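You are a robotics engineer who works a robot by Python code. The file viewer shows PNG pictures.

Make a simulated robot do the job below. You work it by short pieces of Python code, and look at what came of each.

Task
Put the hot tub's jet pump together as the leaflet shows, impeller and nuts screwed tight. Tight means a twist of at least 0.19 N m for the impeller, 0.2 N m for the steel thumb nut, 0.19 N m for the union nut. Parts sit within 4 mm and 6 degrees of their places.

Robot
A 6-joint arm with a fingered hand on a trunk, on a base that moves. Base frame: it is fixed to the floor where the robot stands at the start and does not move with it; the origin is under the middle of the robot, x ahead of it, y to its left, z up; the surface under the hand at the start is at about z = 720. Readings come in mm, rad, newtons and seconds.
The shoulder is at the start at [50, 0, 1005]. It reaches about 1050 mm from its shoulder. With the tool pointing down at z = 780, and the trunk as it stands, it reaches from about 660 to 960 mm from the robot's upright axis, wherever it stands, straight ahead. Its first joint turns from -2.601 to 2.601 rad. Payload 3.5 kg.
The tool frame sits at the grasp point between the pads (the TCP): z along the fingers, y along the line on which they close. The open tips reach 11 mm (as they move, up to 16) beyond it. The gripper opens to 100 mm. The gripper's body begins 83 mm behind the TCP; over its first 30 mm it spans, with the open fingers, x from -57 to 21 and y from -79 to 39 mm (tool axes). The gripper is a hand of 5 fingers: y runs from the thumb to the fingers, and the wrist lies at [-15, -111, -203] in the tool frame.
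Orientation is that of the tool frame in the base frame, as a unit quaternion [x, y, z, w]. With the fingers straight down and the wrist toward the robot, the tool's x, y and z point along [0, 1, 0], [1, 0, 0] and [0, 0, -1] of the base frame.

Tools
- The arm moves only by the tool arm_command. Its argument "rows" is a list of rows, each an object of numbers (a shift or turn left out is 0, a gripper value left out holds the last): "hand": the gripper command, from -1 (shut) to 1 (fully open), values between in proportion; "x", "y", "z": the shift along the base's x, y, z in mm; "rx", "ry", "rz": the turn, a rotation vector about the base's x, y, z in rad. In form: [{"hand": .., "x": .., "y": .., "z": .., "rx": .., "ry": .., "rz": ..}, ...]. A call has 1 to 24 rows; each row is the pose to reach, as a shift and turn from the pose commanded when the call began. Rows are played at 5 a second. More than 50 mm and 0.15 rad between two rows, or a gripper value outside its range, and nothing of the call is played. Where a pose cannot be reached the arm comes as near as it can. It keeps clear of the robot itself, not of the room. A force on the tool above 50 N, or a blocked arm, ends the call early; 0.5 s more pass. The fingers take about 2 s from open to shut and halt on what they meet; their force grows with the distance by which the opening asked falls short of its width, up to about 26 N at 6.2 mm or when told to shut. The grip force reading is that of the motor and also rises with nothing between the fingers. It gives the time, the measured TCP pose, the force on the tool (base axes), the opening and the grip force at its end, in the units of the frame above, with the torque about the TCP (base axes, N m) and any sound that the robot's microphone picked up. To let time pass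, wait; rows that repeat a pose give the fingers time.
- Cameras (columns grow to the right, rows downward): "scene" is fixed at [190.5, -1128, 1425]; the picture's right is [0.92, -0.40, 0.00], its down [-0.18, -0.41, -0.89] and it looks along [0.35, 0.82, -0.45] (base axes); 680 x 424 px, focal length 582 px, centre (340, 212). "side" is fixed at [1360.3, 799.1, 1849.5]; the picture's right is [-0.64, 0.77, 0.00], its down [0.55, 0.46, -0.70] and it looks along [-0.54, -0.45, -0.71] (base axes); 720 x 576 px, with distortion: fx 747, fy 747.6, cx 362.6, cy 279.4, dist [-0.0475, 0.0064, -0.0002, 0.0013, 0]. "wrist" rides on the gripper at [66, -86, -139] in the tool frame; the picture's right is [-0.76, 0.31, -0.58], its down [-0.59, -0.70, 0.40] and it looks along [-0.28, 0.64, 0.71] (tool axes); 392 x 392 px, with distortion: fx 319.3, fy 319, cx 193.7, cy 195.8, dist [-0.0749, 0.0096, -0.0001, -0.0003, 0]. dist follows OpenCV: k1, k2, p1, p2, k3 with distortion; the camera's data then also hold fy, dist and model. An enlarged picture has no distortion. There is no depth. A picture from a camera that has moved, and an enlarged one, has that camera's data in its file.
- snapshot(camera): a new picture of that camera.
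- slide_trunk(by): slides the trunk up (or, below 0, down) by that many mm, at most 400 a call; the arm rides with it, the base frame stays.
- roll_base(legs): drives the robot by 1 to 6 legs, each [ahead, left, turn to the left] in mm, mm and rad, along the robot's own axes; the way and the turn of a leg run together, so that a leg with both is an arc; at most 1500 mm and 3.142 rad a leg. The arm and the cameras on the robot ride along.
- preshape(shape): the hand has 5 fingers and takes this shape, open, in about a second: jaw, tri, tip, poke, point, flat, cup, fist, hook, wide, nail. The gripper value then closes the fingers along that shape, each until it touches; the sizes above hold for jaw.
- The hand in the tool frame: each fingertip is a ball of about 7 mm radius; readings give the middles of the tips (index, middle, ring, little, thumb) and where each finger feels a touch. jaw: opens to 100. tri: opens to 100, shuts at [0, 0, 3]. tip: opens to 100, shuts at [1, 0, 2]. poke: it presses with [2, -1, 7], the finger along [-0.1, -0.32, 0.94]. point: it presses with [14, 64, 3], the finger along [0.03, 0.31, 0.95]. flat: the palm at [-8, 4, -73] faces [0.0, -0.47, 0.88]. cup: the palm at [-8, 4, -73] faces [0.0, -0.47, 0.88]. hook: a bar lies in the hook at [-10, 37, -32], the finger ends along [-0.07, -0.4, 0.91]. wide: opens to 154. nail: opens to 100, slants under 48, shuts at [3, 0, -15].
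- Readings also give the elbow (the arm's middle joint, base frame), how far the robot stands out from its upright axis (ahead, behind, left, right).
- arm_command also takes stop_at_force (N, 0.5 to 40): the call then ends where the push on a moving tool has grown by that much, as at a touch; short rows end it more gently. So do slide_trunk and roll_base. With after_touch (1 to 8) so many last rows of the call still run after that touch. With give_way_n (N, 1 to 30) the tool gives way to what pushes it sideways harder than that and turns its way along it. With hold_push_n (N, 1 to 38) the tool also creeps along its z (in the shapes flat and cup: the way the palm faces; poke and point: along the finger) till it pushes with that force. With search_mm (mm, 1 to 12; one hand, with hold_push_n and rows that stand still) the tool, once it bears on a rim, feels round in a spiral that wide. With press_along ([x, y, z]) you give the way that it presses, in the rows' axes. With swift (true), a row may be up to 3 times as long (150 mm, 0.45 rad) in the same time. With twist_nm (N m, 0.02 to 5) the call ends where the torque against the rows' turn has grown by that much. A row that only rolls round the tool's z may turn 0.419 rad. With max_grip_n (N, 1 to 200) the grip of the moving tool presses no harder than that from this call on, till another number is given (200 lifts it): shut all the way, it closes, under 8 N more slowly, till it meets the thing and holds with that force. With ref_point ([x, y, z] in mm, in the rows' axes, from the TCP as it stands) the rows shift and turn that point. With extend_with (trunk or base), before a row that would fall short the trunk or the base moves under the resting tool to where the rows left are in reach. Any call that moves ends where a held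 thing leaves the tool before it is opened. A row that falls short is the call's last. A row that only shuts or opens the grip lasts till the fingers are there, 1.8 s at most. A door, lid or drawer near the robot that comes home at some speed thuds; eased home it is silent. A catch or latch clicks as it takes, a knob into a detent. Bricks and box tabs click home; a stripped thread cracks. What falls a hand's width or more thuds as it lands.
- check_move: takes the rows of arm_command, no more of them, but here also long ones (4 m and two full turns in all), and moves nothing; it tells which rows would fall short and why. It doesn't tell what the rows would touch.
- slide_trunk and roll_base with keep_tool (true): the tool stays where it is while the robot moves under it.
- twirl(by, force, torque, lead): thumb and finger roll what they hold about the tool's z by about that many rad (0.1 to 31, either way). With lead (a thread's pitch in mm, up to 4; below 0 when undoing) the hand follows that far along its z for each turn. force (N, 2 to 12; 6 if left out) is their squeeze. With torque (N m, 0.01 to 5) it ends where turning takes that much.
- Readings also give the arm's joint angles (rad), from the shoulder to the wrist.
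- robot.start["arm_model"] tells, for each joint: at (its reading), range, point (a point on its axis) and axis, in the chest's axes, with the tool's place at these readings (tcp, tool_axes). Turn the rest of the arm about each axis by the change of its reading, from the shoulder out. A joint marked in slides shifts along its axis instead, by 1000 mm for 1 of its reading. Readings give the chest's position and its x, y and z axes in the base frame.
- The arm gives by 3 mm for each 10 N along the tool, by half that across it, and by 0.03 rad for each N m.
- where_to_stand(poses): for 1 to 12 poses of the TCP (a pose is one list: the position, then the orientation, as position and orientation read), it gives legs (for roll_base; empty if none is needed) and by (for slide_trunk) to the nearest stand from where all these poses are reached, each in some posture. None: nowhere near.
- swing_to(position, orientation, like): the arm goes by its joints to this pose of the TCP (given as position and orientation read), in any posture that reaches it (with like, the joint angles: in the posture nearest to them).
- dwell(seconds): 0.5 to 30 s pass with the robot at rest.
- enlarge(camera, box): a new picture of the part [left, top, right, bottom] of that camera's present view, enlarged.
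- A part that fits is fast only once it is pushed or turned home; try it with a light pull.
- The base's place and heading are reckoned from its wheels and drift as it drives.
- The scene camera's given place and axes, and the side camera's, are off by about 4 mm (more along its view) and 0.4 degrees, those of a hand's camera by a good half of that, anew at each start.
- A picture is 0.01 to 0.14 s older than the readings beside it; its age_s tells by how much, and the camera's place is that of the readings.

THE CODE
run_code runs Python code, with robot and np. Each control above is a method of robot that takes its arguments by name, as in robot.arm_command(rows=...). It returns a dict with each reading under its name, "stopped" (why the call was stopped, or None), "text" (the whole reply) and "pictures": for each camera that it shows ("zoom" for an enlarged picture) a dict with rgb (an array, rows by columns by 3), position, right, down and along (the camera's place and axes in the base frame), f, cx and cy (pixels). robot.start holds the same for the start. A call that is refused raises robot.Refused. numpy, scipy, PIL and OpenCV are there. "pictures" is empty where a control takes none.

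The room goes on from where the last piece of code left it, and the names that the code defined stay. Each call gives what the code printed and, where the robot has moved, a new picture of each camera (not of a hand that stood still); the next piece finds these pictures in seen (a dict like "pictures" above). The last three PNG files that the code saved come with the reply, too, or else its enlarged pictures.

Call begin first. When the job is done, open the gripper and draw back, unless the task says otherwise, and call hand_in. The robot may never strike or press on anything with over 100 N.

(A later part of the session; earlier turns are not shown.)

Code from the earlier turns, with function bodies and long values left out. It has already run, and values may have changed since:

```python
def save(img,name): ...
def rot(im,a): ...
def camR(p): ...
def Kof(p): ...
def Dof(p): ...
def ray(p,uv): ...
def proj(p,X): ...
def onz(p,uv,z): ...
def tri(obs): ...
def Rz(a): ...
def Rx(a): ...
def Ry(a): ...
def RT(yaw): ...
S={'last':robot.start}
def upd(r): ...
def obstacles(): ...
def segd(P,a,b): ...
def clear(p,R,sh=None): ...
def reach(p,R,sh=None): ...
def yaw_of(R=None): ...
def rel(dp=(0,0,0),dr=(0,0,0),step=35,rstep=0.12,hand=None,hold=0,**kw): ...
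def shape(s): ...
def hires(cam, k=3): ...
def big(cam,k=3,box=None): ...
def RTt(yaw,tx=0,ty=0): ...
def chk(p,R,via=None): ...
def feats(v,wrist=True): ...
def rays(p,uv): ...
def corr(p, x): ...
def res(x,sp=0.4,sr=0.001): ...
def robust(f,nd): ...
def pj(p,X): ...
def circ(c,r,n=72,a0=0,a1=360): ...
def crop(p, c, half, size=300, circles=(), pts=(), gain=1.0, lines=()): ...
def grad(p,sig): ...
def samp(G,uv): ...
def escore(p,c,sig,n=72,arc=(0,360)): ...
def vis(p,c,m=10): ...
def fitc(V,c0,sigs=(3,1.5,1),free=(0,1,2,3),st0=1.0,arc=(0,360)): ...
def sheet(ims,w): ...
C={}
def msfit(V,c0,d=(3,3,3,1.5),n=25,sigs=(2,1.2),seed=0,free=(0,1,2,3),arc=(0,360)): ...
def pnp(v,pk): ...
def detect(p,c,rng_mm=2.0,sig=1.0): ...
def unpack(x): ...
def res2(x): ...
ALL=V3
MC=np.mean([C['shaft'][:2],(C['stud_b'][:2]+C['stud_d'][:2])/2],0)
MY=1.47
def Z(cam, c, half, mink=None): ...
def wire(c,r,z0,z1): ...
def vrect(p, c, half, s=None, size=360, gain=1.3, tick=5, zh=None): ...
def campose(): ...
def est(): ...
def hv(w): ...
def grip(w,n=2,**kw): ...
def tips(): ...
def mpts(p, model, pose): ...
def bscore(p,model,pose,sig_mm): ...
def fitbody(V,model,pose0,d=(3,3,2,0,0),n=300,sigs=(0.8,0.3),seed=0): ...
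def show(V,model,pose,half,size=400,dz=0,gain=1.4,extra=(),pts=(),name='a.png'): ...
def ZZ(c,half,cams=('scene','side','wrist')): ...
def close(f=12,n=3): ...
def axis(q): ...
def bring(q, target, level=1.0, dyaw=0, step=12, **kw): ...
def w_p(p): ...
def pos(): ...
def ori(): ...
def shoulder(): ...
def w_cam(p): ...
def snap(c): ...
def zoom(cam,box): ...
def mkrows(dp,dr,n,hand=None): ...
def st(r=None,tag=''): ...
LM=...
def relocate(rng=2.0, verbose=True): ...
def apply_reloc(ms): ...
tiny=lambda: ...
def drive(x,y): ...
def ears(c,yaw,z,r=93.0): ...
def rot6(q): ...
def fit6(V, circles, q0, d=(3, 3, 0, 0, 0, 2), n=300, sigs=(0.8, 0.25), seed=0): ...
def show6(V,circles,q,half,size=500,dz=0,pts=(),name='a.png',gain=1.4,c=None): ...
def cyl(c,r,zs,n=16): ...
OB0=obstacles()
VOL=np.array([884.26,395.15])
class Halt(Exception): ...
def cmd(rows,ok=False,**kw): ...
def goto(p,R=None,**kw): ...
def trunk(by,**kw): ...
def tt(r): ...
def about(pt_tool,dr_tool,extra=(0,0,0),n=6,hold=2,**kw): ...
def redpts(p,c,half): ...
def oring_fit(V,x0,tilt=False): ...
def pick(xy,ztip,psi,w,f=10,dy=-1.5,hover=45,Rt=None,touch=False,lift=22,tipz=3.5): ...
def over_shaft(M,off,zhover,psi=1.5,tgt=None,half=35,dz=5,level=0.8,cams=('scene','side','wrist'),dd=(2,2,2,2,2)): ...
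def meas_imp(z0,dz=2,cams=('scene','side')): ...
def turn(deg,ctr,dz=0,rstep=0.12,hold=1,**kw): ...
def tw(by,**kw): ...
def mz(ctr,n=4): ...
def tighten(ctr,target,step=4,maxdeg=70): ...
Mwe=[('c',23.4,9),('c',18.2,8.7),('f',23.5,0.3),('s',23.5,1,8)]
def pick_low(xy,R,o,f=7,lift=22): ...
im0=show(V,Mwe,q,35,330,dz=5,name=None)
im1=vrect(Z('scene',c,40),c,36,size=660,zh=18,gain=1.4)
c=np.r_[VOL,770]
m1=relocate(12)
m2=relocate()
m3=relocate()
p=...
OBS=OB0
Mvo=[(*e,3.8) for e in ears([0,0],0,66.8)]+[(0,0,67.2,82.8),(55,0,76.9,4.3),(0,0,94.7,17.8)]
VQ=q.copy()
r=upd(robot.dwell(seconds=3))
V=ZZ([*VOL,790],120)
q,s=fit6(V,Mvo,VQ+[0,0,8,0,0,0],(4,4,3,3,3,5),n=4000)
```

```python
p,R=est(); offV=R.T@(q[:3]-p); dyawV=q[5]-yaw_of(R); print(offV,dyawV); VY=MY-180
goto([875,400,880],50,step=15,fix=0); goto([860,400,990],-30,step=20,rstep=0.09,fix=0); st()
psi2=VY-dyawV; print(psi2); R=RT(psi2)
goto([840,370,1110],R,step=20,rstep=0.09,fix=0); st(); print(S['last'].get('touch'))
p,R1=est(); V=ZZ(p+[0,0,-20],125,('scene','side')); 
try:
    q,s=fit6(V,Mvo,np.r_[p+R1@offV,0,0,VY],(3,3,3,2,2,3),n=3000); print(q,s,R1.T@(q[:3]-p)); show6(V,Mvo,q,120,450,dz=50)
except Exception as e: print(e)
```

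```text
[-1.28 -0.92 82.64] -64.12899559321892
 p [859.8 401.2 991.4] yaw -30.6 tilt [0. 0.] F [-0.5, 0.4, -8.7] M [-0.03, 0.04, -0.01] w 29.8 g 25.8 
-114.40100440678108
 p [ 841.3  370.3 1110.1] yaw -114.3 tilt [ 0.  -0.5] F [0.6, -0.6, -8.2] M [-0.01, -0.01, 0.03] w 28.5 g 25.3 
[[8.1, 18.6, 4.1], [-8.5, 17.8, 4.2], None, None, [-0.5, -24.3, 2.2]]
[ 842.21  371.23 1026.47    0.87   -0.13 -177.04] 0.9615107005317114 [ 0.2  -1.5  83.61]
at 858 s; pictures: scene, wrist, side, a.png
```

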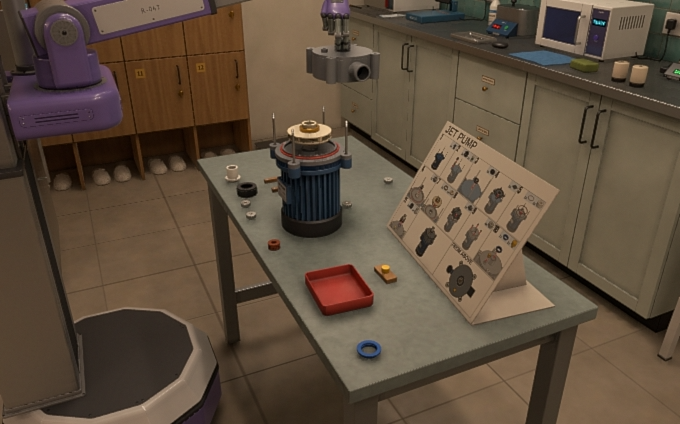

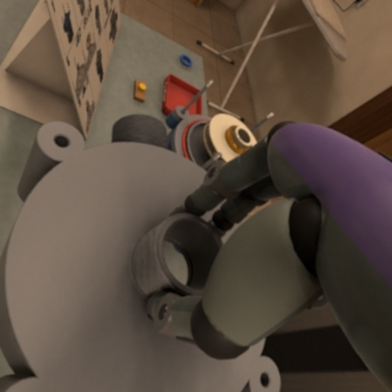

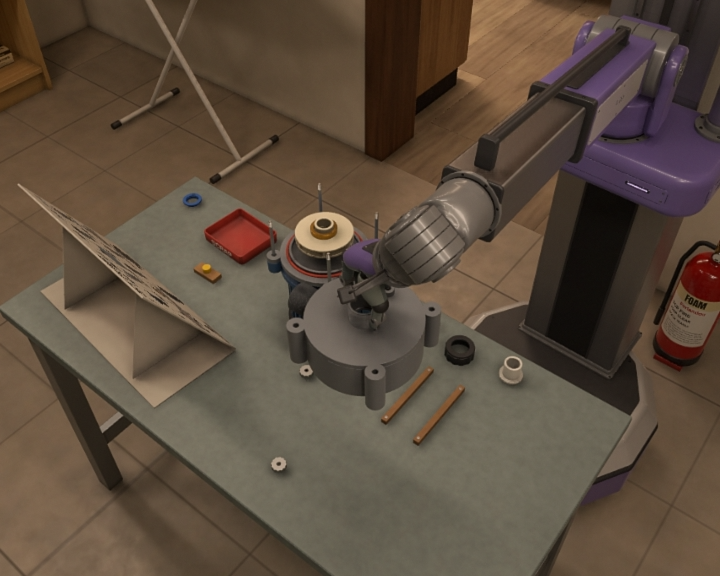

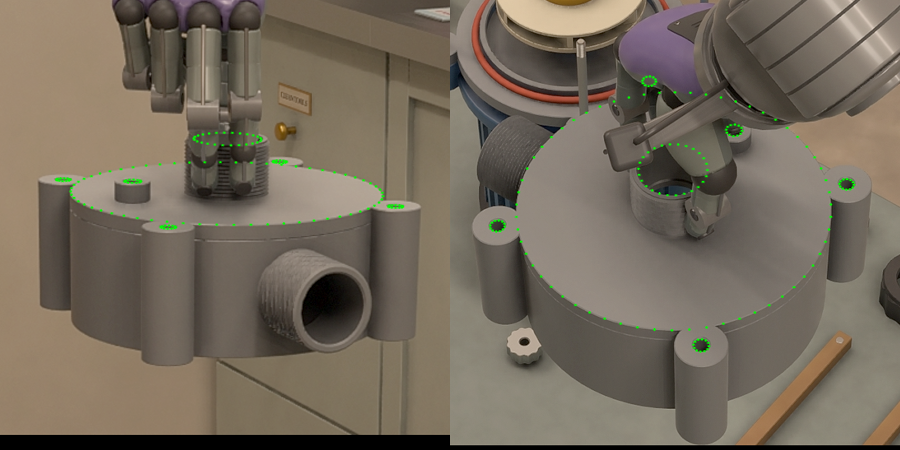

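```python
def meas_vol(z0,d=(2,2,2,1,1,1.5),n=1500):
    V=ZZ([*MC,z0+50],120,('scene','side')); q,s=fit6(V,Mvo,[*MC,z0,0,0,VY],d,n=n); print('volute',q,round(s,2)); return q,V,s
bring(q,[*MC,1026],level=1,dyaw=VY-q[5],step=22); rel([0,0,-14],step=5,hold=1); st()
q,V,s=meas_vol(1012,(4,4,3,1.5,1.5,1.5),4000); assert s>0.85
for i in range(3):
    bring(q,[*MC,1008],level=1,dyaw=VY-q[5],hold=1); q,V,s=meas_vol(1008); assert s>0.85
    if np.linalg.norm(q[:2]-MC)<0.5 and abs(q[5]-VY)<0.25 and np.hypot(q[3],q[4])<0.35: break
show6(V,Mvo+[(*e,12.3) for e in ears([0,0],0,0)],q,120,520,dz=30);
```

```text
p [ 643.5  115.9 1094.9] yaw -115.5 tilt [ 0.8 -0.4] F [-0.8, 0.4, -8.4] M [0.03, 0.03, 0.0] w 28.4 g 25.9 
volute [ 647.73  115.72 1011.48    1.06    0.01 -180.1 ] 1.12
volute [ 646.24  118.67 1008.3     0.47   -0.24 -178.92] 1.12
volute [ 646.48  117.15 1008.29    0.05   -0.05 -179.72] 1.12
volute [ 647.74  117.5  1008.05   -0.32    0.2  -178.15] 1.11
at 864 s; pictures: scene, wrist, side, a.png
```

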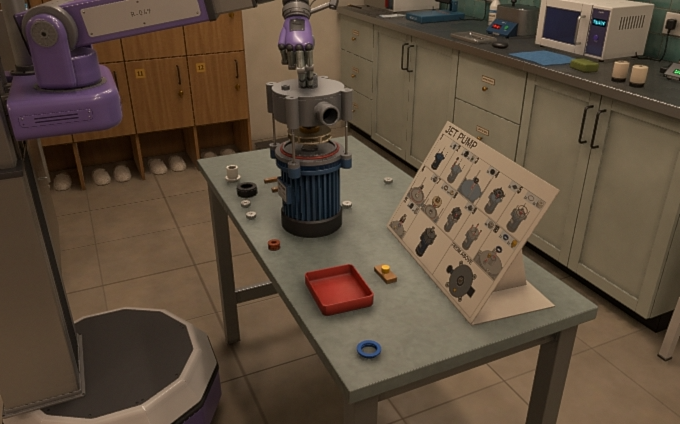

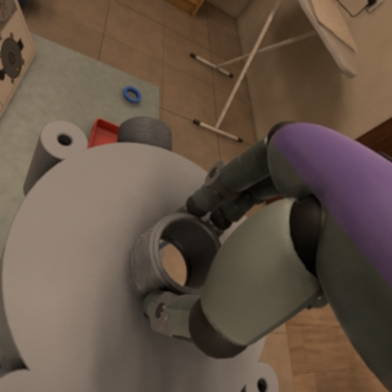

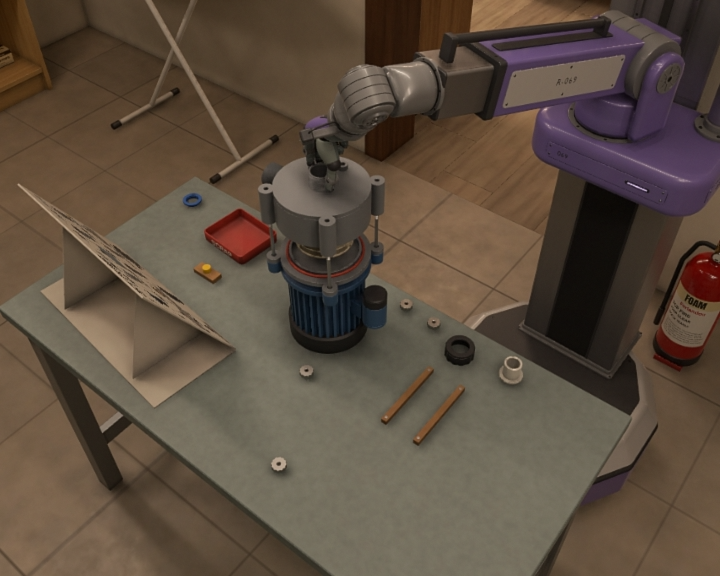

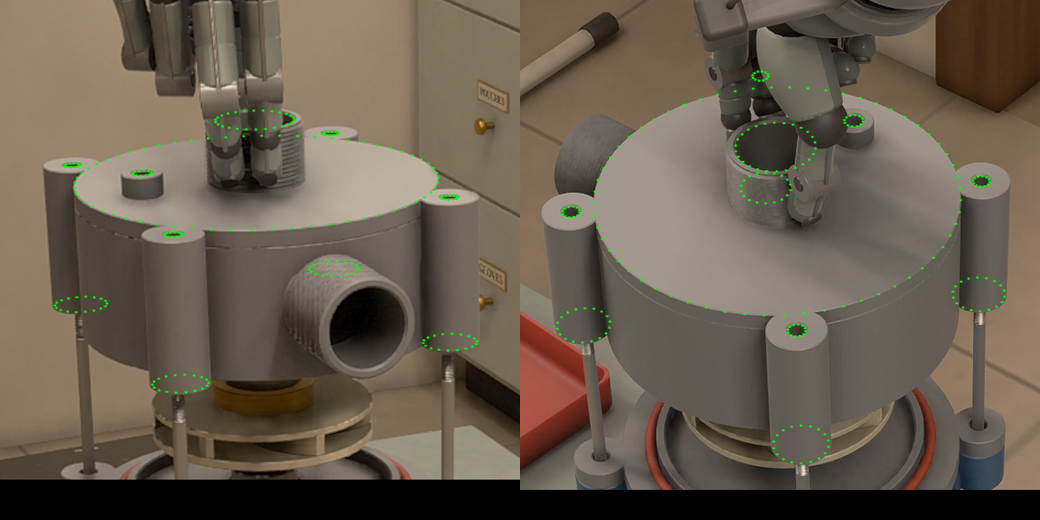

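```python
rel(np.r_[(MC-q[:2])*0.7,-2])
r=rel([0,0,-16],step=1.2,stop_at_force=5,hold=2); st()
if not r['stopped']:
    r=rel([0,0,-50],step=2.4,stop_at_force=6,hold=2); st()
if not r['stopped']:
    r=rel([0,0,-20],step=1,stop_at_force=7,hold=2); st()
p,R=est(); q,V,s=meas_vol(p[2]-84.5,(2,2,4,1.5,1.5,1.5),3000); show6(V,Mvo,q,120,520,dz=30);
```

```text
p [ 641.4  117.8 1087.8] yaw -112.5 tilt [ 2.6 -0.5] F [-0.3, -0.7, -6.4] M [-0.01, 0.03, 0.06] w 29.3 g 26.2 stopped in row 5: the force on the tool changed by as much as was asked; the commanded pose now lies on the row's line, as far along as the tool got
volute [ 646.22  118.49 1004.15   -0.01    0.04 -176.25] 1.11
at 866 s; pictures: scene, wrist, side, a.png
```

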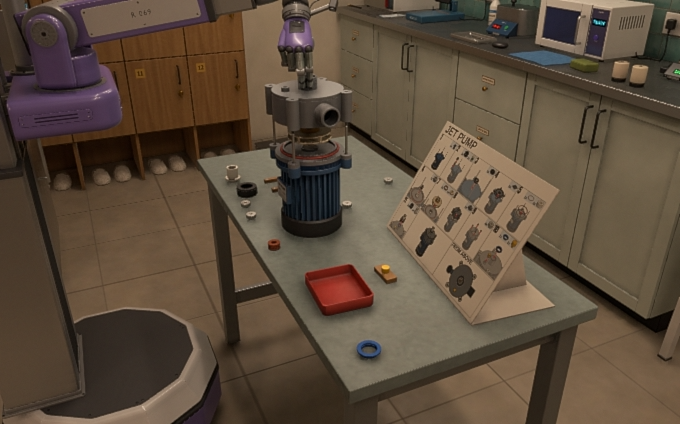

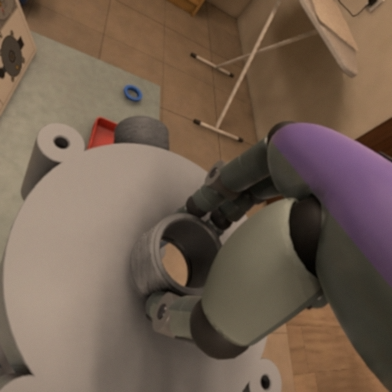

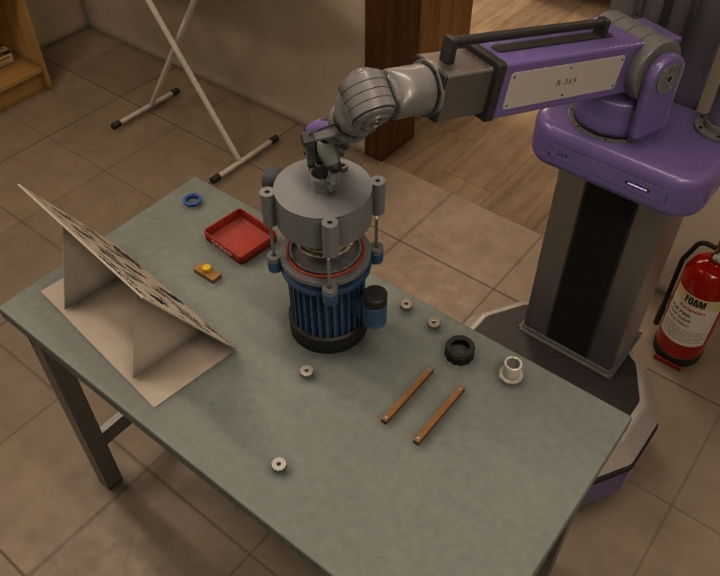

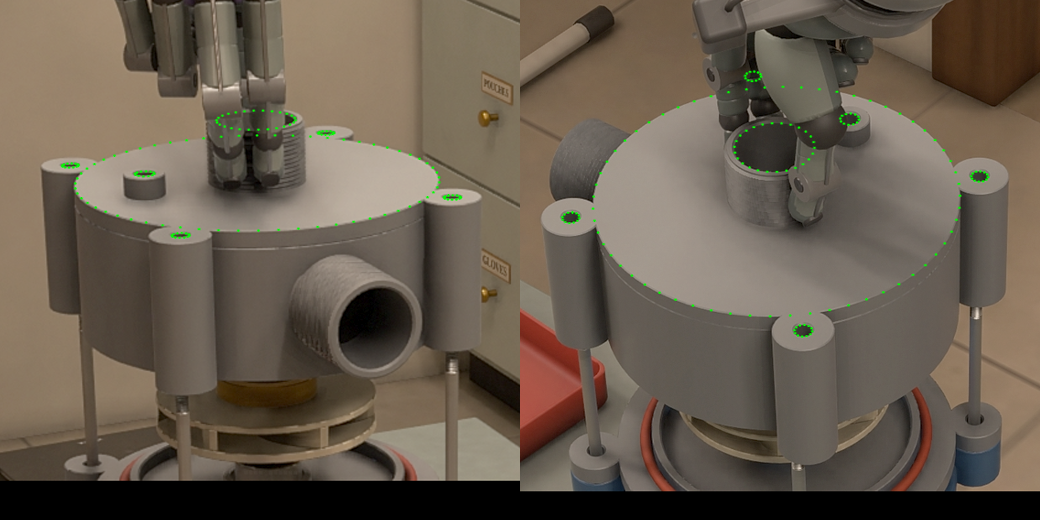

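```python
ok=False
for i in range(6):
    bring(q,[*MC,1005.5],level=0.5,dyaw=VY-q[5]); q,V,s=meas_vol(1005.5,(2,2,2,1,1,2.5),2500); assert s>0.85
    if np.linalg.norm(q[:2]-MC)+abs(q[5]-VY)*1.62<1.9:
        r=rel(np.r_[(MC-q[:2])*0.7,-9],step=1.8,stop_at_force=5,hold=1); st()
        p,R=est(); q,V,s=meas_vol(p[2]-84,(2,2,4,1.5,1.5,2.5),3500)
        if q[2]<1000: ok=True; break
print(ok); show6(V,Mvo,q,120,450,dz=30);
```

```text
volute [ 647.92  117.35 1005.18   -0.33    0.12 -179.14] 1.13
 p [ 643.5  116.9 1078.1] yaw -114.6 tilt [ 2.4 -0.6] F [-0.4, 1.4, -8.1] M [0.03, 0.0, -0.01] w 29.3 g 25.9 
volute [ 647.47  117.82  995.71    0.01   -0.01 -179.07] 1.13
True
at 868 s; pictures: scene, wrist, side, a.png
```

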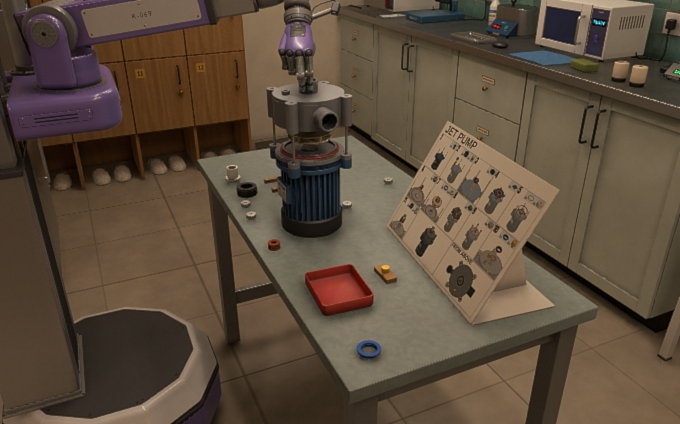

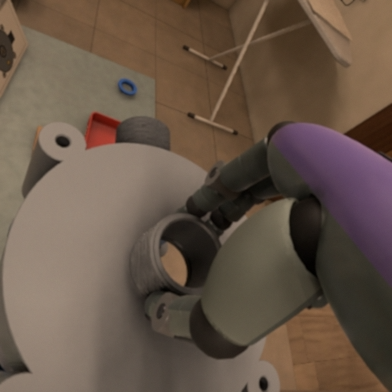

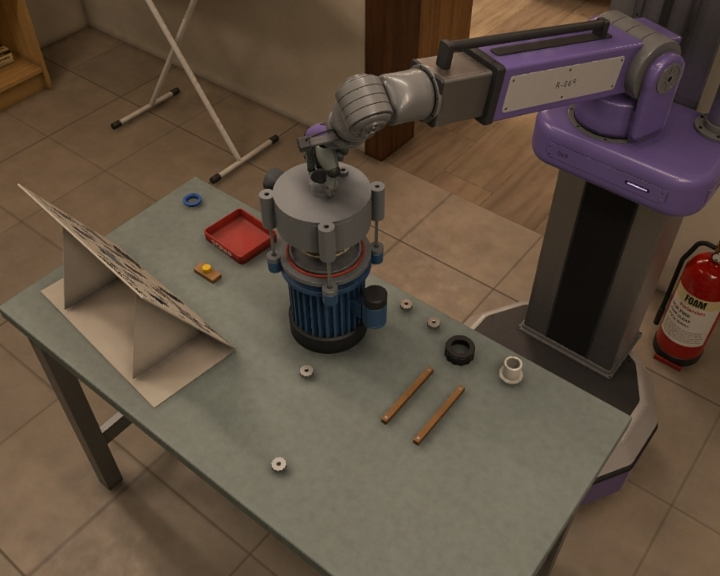

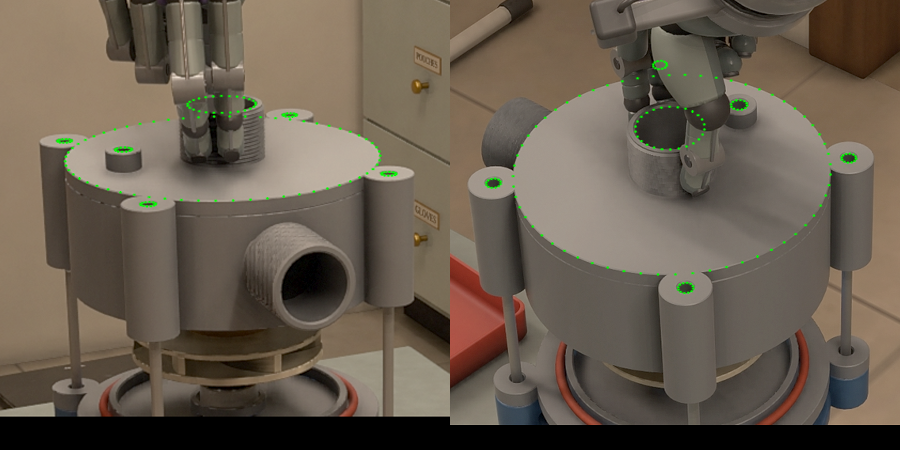

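```python
import inspect
print(st())
r=rel([0,0,-50],step=2.4,stop_at_force=6,hold=2)
print(st())
```

```text
 p [ 643.5  116.9 1078.1] yaw -114.6 tilt [ 2.4 -0.6] F [-0.4, 1.4, -8.1] M [0.03, 0.0, -0.01] w 29.3 g 25.9 
None
 p [ 642.9  117.  1031.2] yaw -114.6 tilt [ 2.4 -0.6] F [0.07, -0.02, -8.62] M [0.04, 0.02, 0.02] w 29.3 g 26.4 
None
at 873 s; pictures: scene, wrist, side
```

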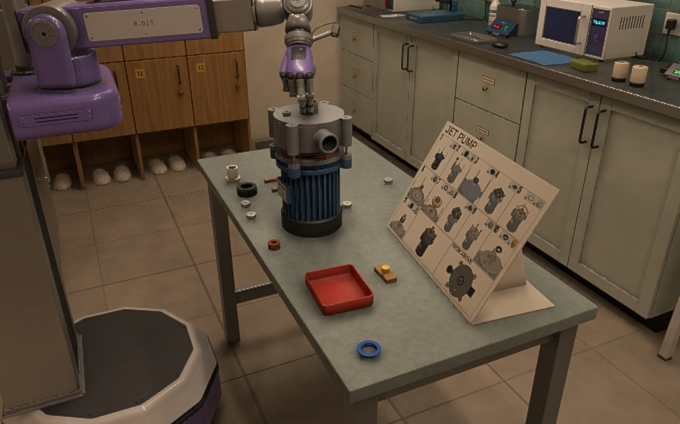

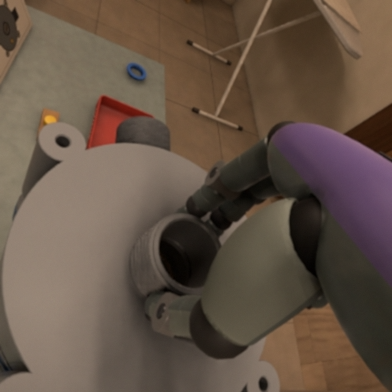

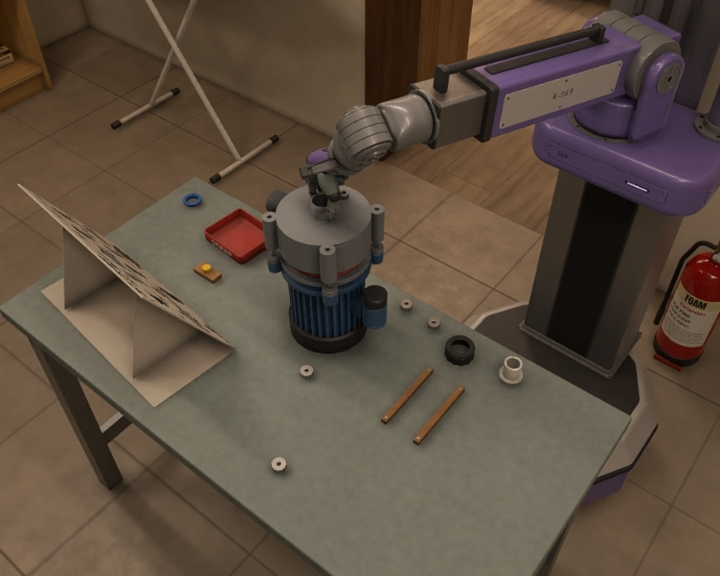

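```python
r=rel([0,0,-12],step=1.5,stop_at_force=6,hold=2,ok=True); print(r['stopped']); st()
if not r['stopped']:
    r=rel([0,0,-18],step=1,stop_at_force=7,hold=2,ok=True); print(r['stopped']); st()
r=robot.dwell(seconds=0.6); print(r['force'] if 'force' in r else r.keys())
q,V,s=meas_vol(924); print(np.round(q,2),s)
```

```text
None
 p [ 642.6  116.6 1018.2] yaw -115.0 tilt [ 2.5 -0.5] F [0.28, 0.34, -8.89] M [0.03, 0.05, 0.08] w 29.3 g 26.2 
stopped in row 13: the force on the tool changed by as much as was asked; the commanded pose now lies on the row's line, as far along as the tool got
 p [ 641.6  117.7 1012.4] yaw -115.1 tilt [ 2.4 -0.9] F [-1.1, 3.6, -3.4] M [-0.09, 0.01, 0.0] w 22.5 g 26.2 stopped in row 13: the force on the tool changed by as much as was asked; the commanded pose now lies on the row's line, as far along as the tool got
dict_keys(['stopped', 'text', 'time', 'position', 'orientation', 'ft_force', 'mean force', 'moment', 'gripper_width', 'grip_force', 'shape', 'fingertips', 'touch', 'joint angles', 'elbow', 'trunk travel left (down, up)', 'robot x, y, heading', 'stands out', 'chest position', 'chest axes', 'stops so far', 'pictures'])
volute [ 647.95  116.85  924.05   -0.      0.01 -178.76] 1.0
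[ 647.95  116.85  924.05   -0.      0.01 -178.76] 0.9998394178409491
at 879 s; pictures: scene, wrist, side, 1799_zoom.png, 1800_zoom.png
```

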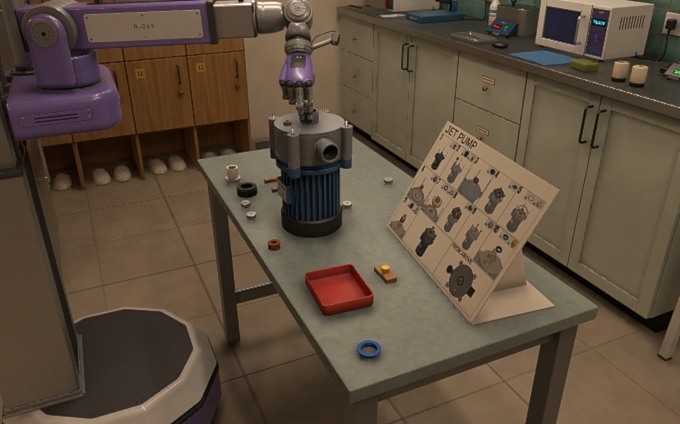

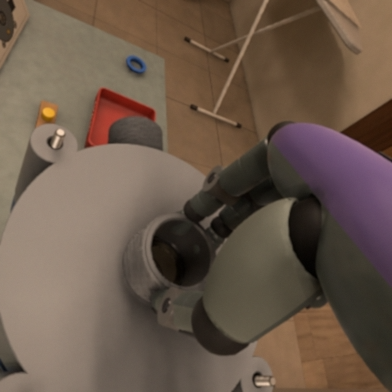

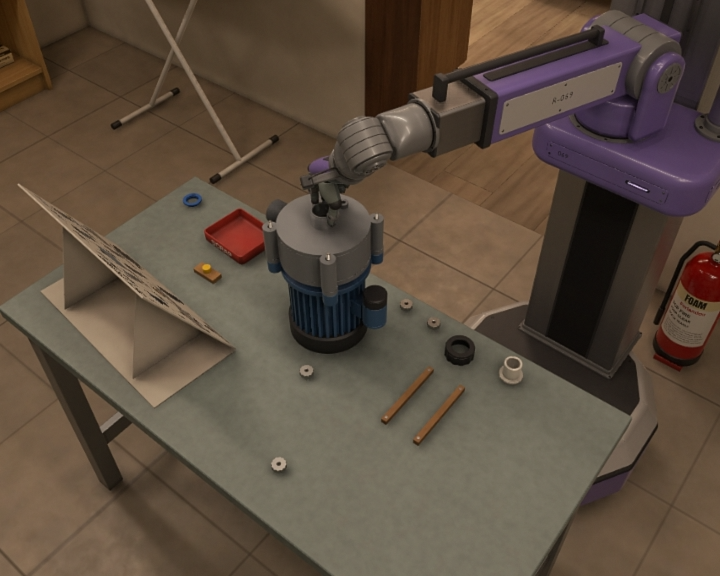

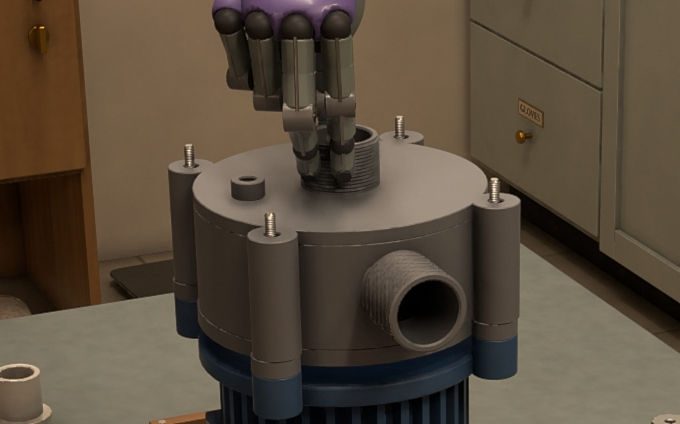

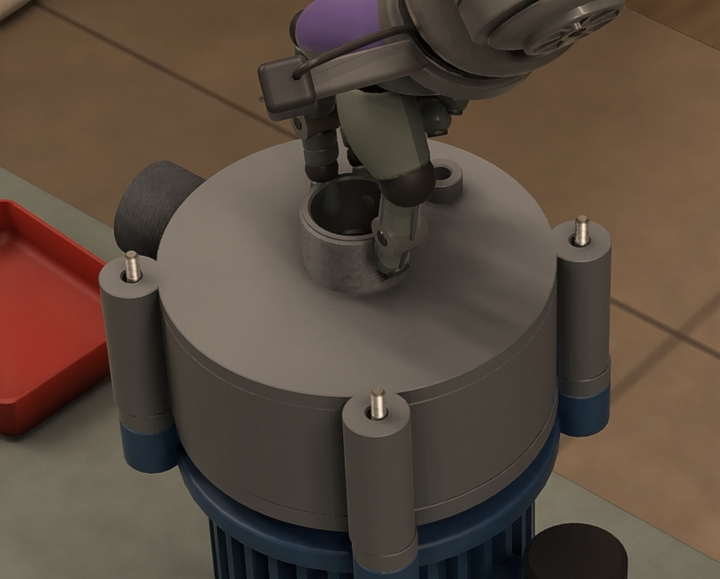

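```python
cmd([dict(hand=hv(w)) for w in (34,42,56,64,64)],ok=True); st()
rel([0,0,70],step=12); st()
q,V,s=meas_vol(924); print(np.round(q,2),s)
print(LM.keys()); print({k:np.round(v,1) for k,v in C.items()})
print(OBS)
```

```text
p [ 640.2  116.4 1012.3] yaw -115.2 tilt [ 2.  -0.9] F [-0.12, 0.41, -0.67] M [0.03, 0.0, 0.02] w 66.3 g 0.2 
 p [ 640.   118.5 1080. ] yaw -114.7 tilt [ 2.6 -0.6] F [-0.1, 0.8, 0.1] M [0.01, -0.03, -0.01] w 66.3 g 0.1 
volute [ 647.6   116.39  924.11    0.      0.17 -178.47] 1.14
[ 647.6   116.39  924.11    0.      0.17 -178.47] 1.142858788116957
dict_keys(['stud_a', 'stud_b', 'stud_c', 'stud_d', 'plug', 'n1', 'n2', 'n3', 'n4', 'tail_i'])
{'shaft': array([647.1, 117.6, 965.4,   3. ]), 'cer_i': array([ 699.6, -245.9,  733.2,    7. ]), 'cer_o': array([ 699.6, -245.9,  733.5,   15.9]), 'plug': array([ 706.8, -175.8,  743.3,    8.7]), 'sling_o': array([695.1, -55.2, 727.8,  21.3]), 'seal_o': array([636.3, -34.7, 735. ,  14.6]), 'n3': array([768. , 168.1, 732.8,   3.5]), 'n4': array([944.5, 266.4, 732.6,   3.4]), 'wear': array([714.1, 518.5, 727.4,  20.8]), 'stud_a': array([ 579.7,  181.6, 1003. ,    2. ]), 'stud_b': array([ 583. ,   50.1, 1003.5,    2. ]), 'stud_c': array([ 714.4,   53.5, 1003.3,    2. ]), 'stud_d': array([ 711.1,  185. , 1003.4,    2. ]), 'n1': array([512.6, 209.3, 732.8,   3.6]), 'n2': array([517.5, 281.5, 732.8,   3.6]), 'sling_i': array([694.8, -56.2, 728.9,   6.5]), 'unut_i': array([543.6, 361.7, 743.8,  17.6]), 'tail_i': array([529. , 467.8, 762.5,  12.3]), 'cap': array([632.2, 526.8, 741.8,  20.3]), 'blue_o': array([ 565.1, -386.6,  729.5,   22.1]), 'imp_i': array([ 672.2, -359.4,  754.7,   12.8]), 'vol_i': array([884.2, 395.2, 814.5,  17.8]), 'boss_i': array([938.8, 388. , 796.7,   4.3]), 've1': array([940.9, 321.4, 786.7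,   3.7]), 've2': array([958. , 451.8, 786.6,   3.8]), 'pe1': array([819.9, 210.7, 728.7,   3.9]), 'pe2': array([820.5,  79.2, 728.9,   3.8]), 'pe3': array([951.4, 211.3, 728.9,   3.7]), 'pboss': array([885.1, 144.3, 733.8,  19. ]), 'capac': array([571. , -75. , 779.6,  16.6]), 'motor': array([647.1, 117.5, 900.7,  83.6]), 've3': array([810.6, 338.5, 786.6,   3.8]), 've4': array([827.6, 468.9, 786.7,   3.8]), 'pe4': array([952. ,  79.9, 728.9,   3.7]), 'seal_i': array([636.3, -34.9, 734.9,   6.7]), 'cup_i': array([644.2, 231.5, 862.9,  18. ]), 'cup_o': array([644.3, 231.5, 864.3,  22.2]), 'wear_i': array([714.6, 521.5, 728.7,  18.1]), 'pl_out': array([886. , 145.3, 728.8,  82.7]), 'pl_ring_o': array([886. , 145.3, 732.8,  63.4]), 'pl_ring_i': array([886. , 145.3, 736.3,  61.2]), 'pl_boss_o': array([886. , 145.3, 730.9,  18.6]), 'pl_boss_i': array([886. , 145.3, 730.8,  18.6]), 'pl_hole': array([886. , 145.3, 727.7,   7.5]), 'v_top': array([884.3, 395.2, 787. ,  82.8]), 'v_in_o': array([884.3, 395.2, 814.5,  17.9]), 'v_in_i': array([884.3, 395.2, 814.5,  17.9])}
[[ 729.04  117.57  730.  ]
 [ 729.04  117.57  760.  ]
 [ 729.04  117.57  790.  ]
 ...
 [ 909.2  -405.53  954.53]
 [ 918.6  -406.27  972.27]
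 [ 928.   -407.    990.  ]]
at 885 s; pictures: scene, wrist, side, 1804_zoom.png, 1805_zoom.png
```

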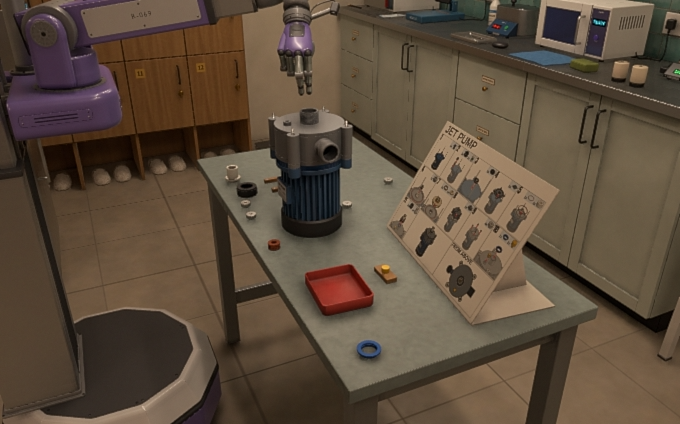

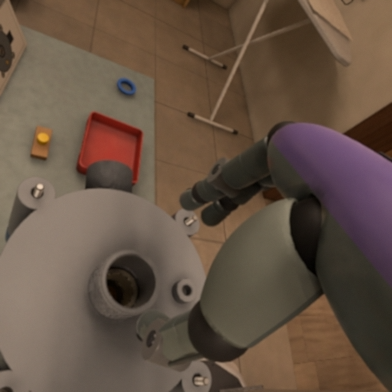

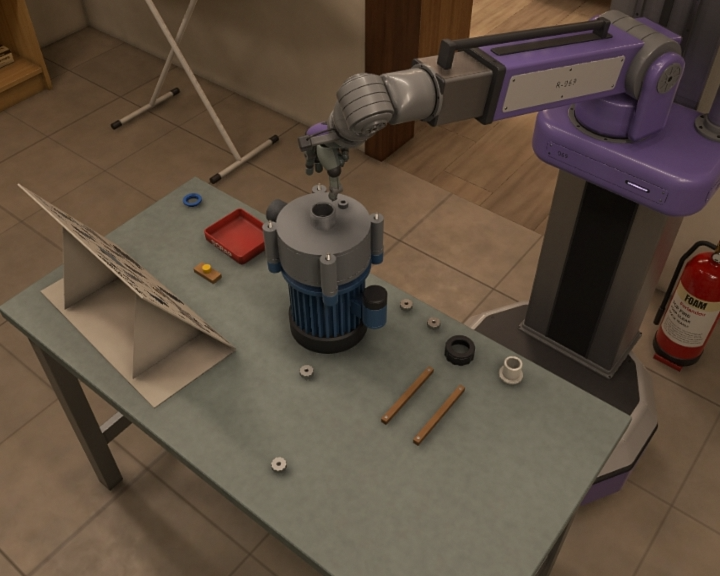

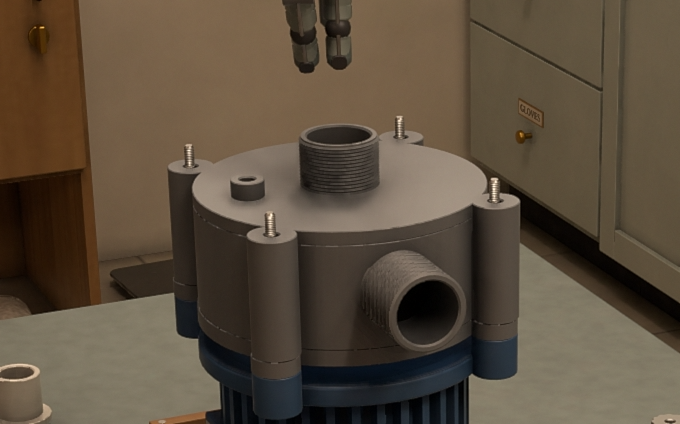

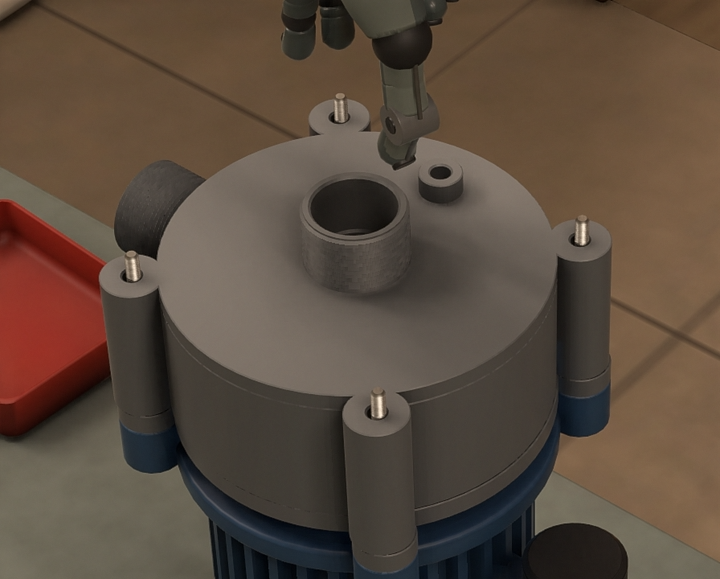

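```python
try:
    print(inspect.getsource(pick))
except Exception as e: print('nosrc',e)
import dis
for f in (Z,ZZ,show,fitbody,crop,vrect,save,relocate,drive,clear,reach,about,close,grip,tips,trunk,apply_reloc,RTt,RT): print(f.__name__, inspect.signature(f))
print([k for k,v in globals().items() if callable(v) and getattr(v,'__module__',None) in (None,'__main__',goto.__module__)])
a=robot.enlarge(camera='scene',box=[385,115,560,325])
```

```text
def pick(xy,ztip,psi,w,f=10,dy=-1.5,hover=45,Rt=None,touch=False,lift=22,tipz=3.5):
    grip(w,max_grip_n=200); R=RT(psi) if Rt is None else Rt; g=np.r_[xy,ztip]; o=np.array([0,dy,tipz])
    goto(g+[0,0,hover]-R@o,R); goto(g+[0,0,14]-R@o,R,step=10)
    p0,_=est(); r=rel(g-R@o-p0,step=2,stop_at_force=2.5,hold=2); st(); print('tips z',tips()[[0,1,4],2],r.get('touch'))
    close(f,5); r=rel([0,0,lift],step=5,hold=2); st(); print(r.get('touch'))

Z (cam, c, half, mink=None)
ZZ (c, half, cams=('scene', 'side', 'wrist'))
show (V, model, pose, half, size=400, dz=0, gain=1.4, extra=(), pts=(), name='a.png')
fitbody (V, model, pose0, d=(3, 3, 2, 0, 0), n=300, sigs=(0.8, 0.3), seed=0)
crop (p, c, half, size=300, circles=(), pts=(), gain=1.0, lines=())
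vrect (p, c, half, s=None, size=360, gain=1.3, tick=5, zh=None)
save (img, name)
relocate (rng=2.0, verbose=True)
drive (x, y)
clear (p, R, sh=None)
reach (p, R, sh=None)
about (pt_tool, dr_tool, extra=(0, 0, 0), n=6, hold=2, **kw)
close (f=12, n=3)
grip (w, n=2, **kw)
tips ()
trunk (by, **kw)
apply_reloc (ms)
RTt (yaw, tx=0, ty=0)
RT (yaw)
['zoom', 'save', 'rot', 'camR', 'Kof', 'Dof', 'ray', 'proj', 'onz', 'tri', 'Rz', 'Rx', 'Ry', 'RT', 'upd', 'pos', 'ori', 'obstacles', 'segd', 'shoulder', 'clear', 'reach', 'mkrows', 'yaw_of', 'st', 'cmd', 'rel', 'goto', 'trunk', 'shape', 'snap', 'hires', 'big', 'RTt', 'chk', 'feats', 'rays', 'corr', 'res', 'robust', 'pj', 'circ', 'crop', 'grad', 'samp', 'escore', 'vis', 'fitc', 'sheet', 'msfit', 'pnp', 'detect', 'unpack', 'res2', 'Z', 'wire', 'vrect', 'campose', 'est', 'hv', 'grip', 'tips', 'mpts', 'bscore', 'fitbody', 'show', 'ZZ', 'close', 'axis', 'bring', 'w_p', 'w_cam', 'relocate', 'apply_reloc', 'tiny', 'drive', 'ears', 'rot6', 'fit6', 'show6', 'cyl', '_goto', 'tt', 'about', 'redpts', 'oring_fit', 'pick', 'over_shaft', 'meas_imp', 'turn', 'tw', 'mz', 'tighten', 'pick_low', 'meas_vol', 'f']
at 885 s; pictures: 1807_zoom.png
```

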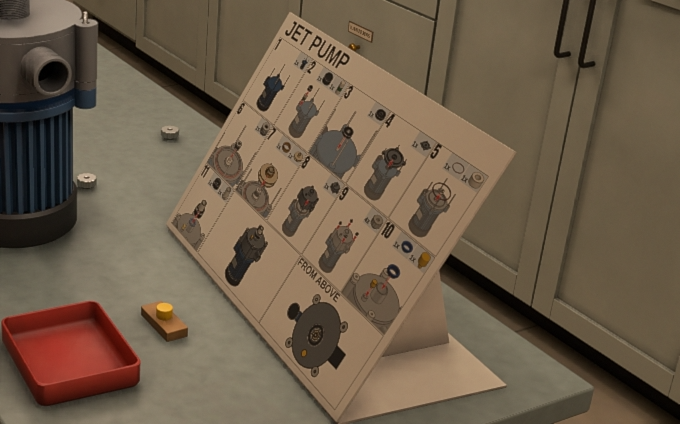

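```python
ims=[]
for k in ('n3','n1'):
    V=ZZ(C[k],22,('scene','side')); ims.append(np.hstack([crop(v,C[k][:3]-[0,0,5],22,400,gain=1.4) for v in V]))
for k in ('stud_b',):
    V=ZZ(C[k],22,('scene','side')); ims.append(np.hstack([crop(v,C[k][:3]-[0,0,8],22,400,gain=1.4) for v in V]))
save(np.vstack(ims),'a.png')
a=robot.enlarge(camera='scene',box=[440,195,525,270])
from PIL import Image
save(a['pictures']['zoom']['rgb'],'b.png')
```

```text
at 885 s; pictures: a.png, b.png
```

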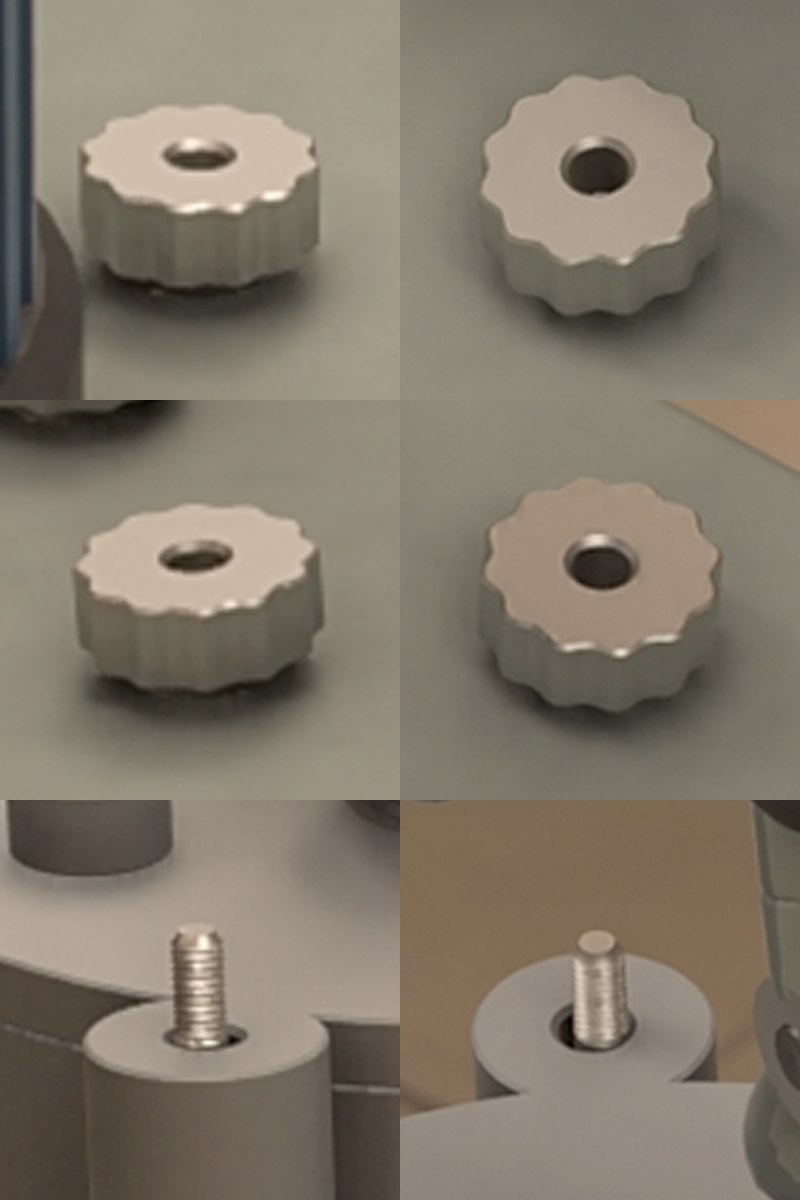

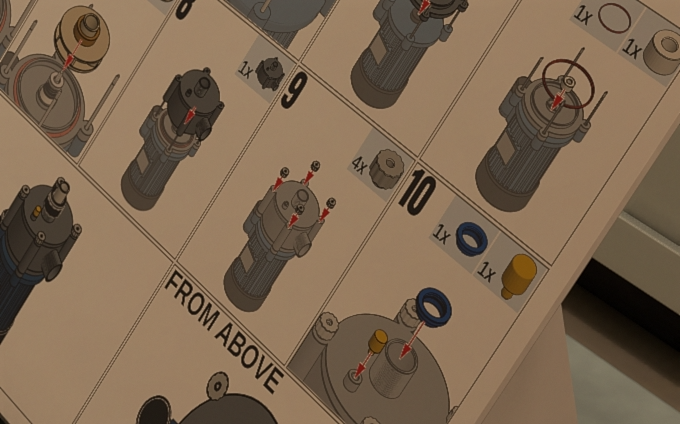

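```python
VC=np.array([647.7,116.6])
P=[]
for a in range(0,360,12):
    for z in (930,950,970,991): P.append([VC[0]+83*np.cos(np.radians(a)),VC[1]+83*np.sin(np.radians(a)),z])
    P.append([VC[0]+55*np.cos(np.radians(a)),VC[1]+55*np.sin(np.radians(a)),995])
for k in 'abcd':
    s=C['stud_'+k]
    for a in range(0,360,45):
        for z in (900,930,960,990,1004): P.append([s[0]+13*np.cos(np.radians(a)),s[1]+13*np.sin(np.radians(a)),z])
for a in range(0,360,30):
    P.append([VC[0]+22*np.cos(np.radians(a)),VC[1]+22*np.sin(np.radians(a)),1020])
    for y in (20,0,-15): P.append([650+24*np.cos(np.radians(a)),y,958+24*np.sin(np.radians(a))])
OBS=np.vstack([OB0,P]); OB1=OBS.copy()
shape('tip'); grip(44,max_grip_n=200); print(S['last']['fingertips'],S['last']['gripper_width'])
goto([760,200,1090],-70); goto([C['n4'][0],C['n4'][1],1040],-33); goto([C['n4'][0],C['n4'][1],790],-33); st()
print(reach(*est()))
m=relocate(); tiny()
```

```text
[[0.1, 28.9, 3.9], [-8.6, -12.1, -31.9], [-23.4, -16.2, -41.0], [-33.6, -15.5, -46.8], [-0.2, -30.3, 3.4]] 49.9
 p [943.8 267.5 789.6] yaw -33.1 tilt [ 0.1 -0.1] F [0.4, 0.1, 0.0] M [-0.01, 0.0, 0.0] w 50.3 g 0.1 
{'ext': 733, 'elev': -17, 'j6': 42}
Traceback (most recent call last):
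  File "code111", line 17, in <module>
    m=relocate(); tiny()
  File "code43", line 45, in relocate
    x=least_squares(lambda x:np.r_[np.concatenate([pj(corr(v,x),LM[k][:3])[0]-uv for k,uv,s in ob]),x[:3]/3,x[3:]/0.005],np.zeros(6),loss='soft_l1',x_scale=[1,1,1,.002,.002,.002]).x
      ~~~~~~~~~~~~~^^^^^^^^^^^^^^^^^^^^^^^^^^^^^^^^^^^^^^^^^^^^^^^^^^^^^^^^^^^^^^^^^^^^^^^^^^^^^^^^^^^^^^^^^^^^^^^^^^^^^^^^^^^^^^^^^^^^^^^^^^^^^^^^^^^^^^^^^^^^^^^^^^^^^^^^^^^^^^^^
  File "code43", line 45, in <lambda>
    x=least_squares(lambda x:np.r_[np.concatenate([pj(corr(v,x),LM[k][:3])[0]-uv for k,uv,s in ob]),x[:3]/3,x[3:]/0.005],np.zeros(6),loss='soft_l1',x_scale=[1,1,1,.002,.002,.002]).x
                                   ~~~~~~~~~~~~~~^^^^^^^^^^^^^^^^^^^^^^^^^^^^^^^^^^^^^^^^^^^^^^^^^^
ValueError: need at least one array to concatenate
at 896 s; pictures: scene, wrist, side, 1837_zoom.png, 1838_zoom.png, 1839_zoom.png
```

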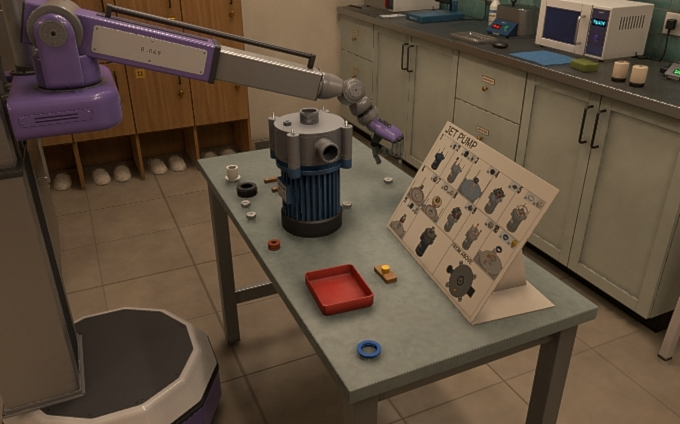

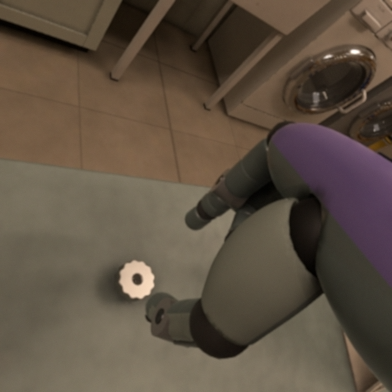

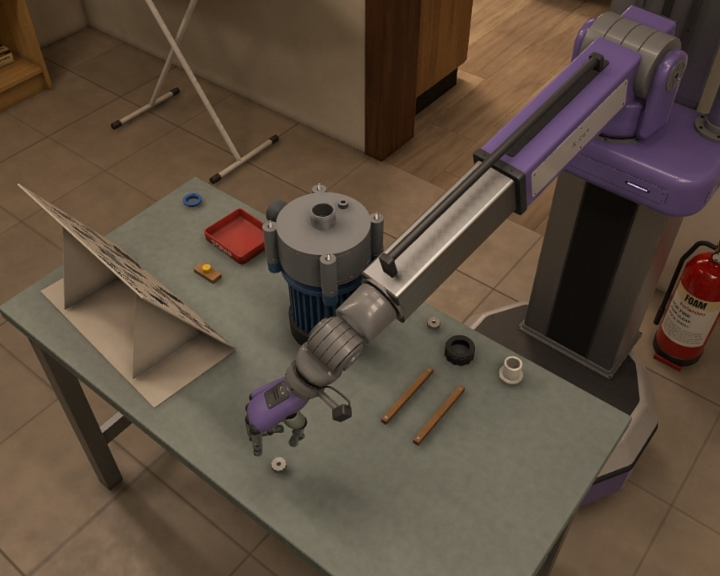

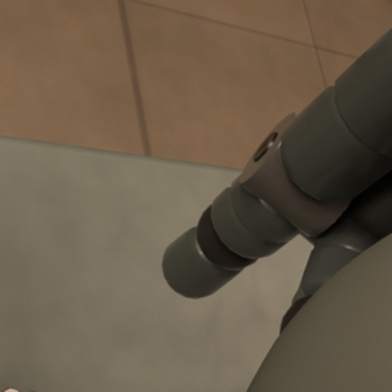

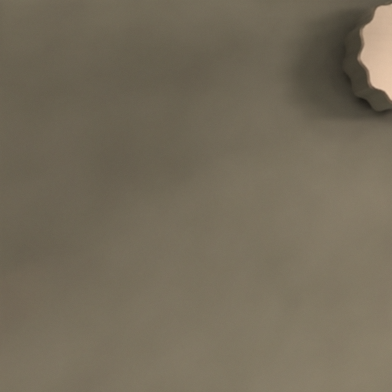

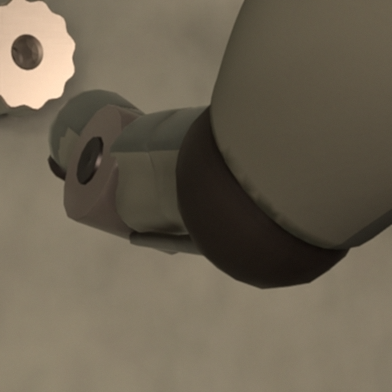

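```python
Mn=[('c',3.6,13),('c',12.6,13)]
Mh=[('c',3.7,13)]
def wloc(c,M,half=22,d=(4,4,0,0,0)):
    v=Z('wrist',np.array(c[:3])+[0,0,10],half); q,s=fitbody([v],M,c[:3],d); return q,s,v
c=np.r_[C['n4'][:2],719.8]
q,s,v=wloc(c,Mn); print(q-np.r_[c,0,0],s)
V=ZZ(c+[0,0,10],22,('scene','side')); q2,s2=fitbody(V,Mn,c,(1,1,1,0,0)); print(q2-np.r_[c,0,0],s2)
save(np.hstack([show([v],Mn,q,22,dz=10,gain=1,name=None),show(V,Mn,q2,22,dz=10,name=None)]),'a.png')
```

```text
[-0.01  0.91  0.    0.    0.  ] 1.1274822004726546
[-0.08 -0.01  0.05  0.    0.  ] 1.1668522284731304
at 899 s; pictures: a.png
```

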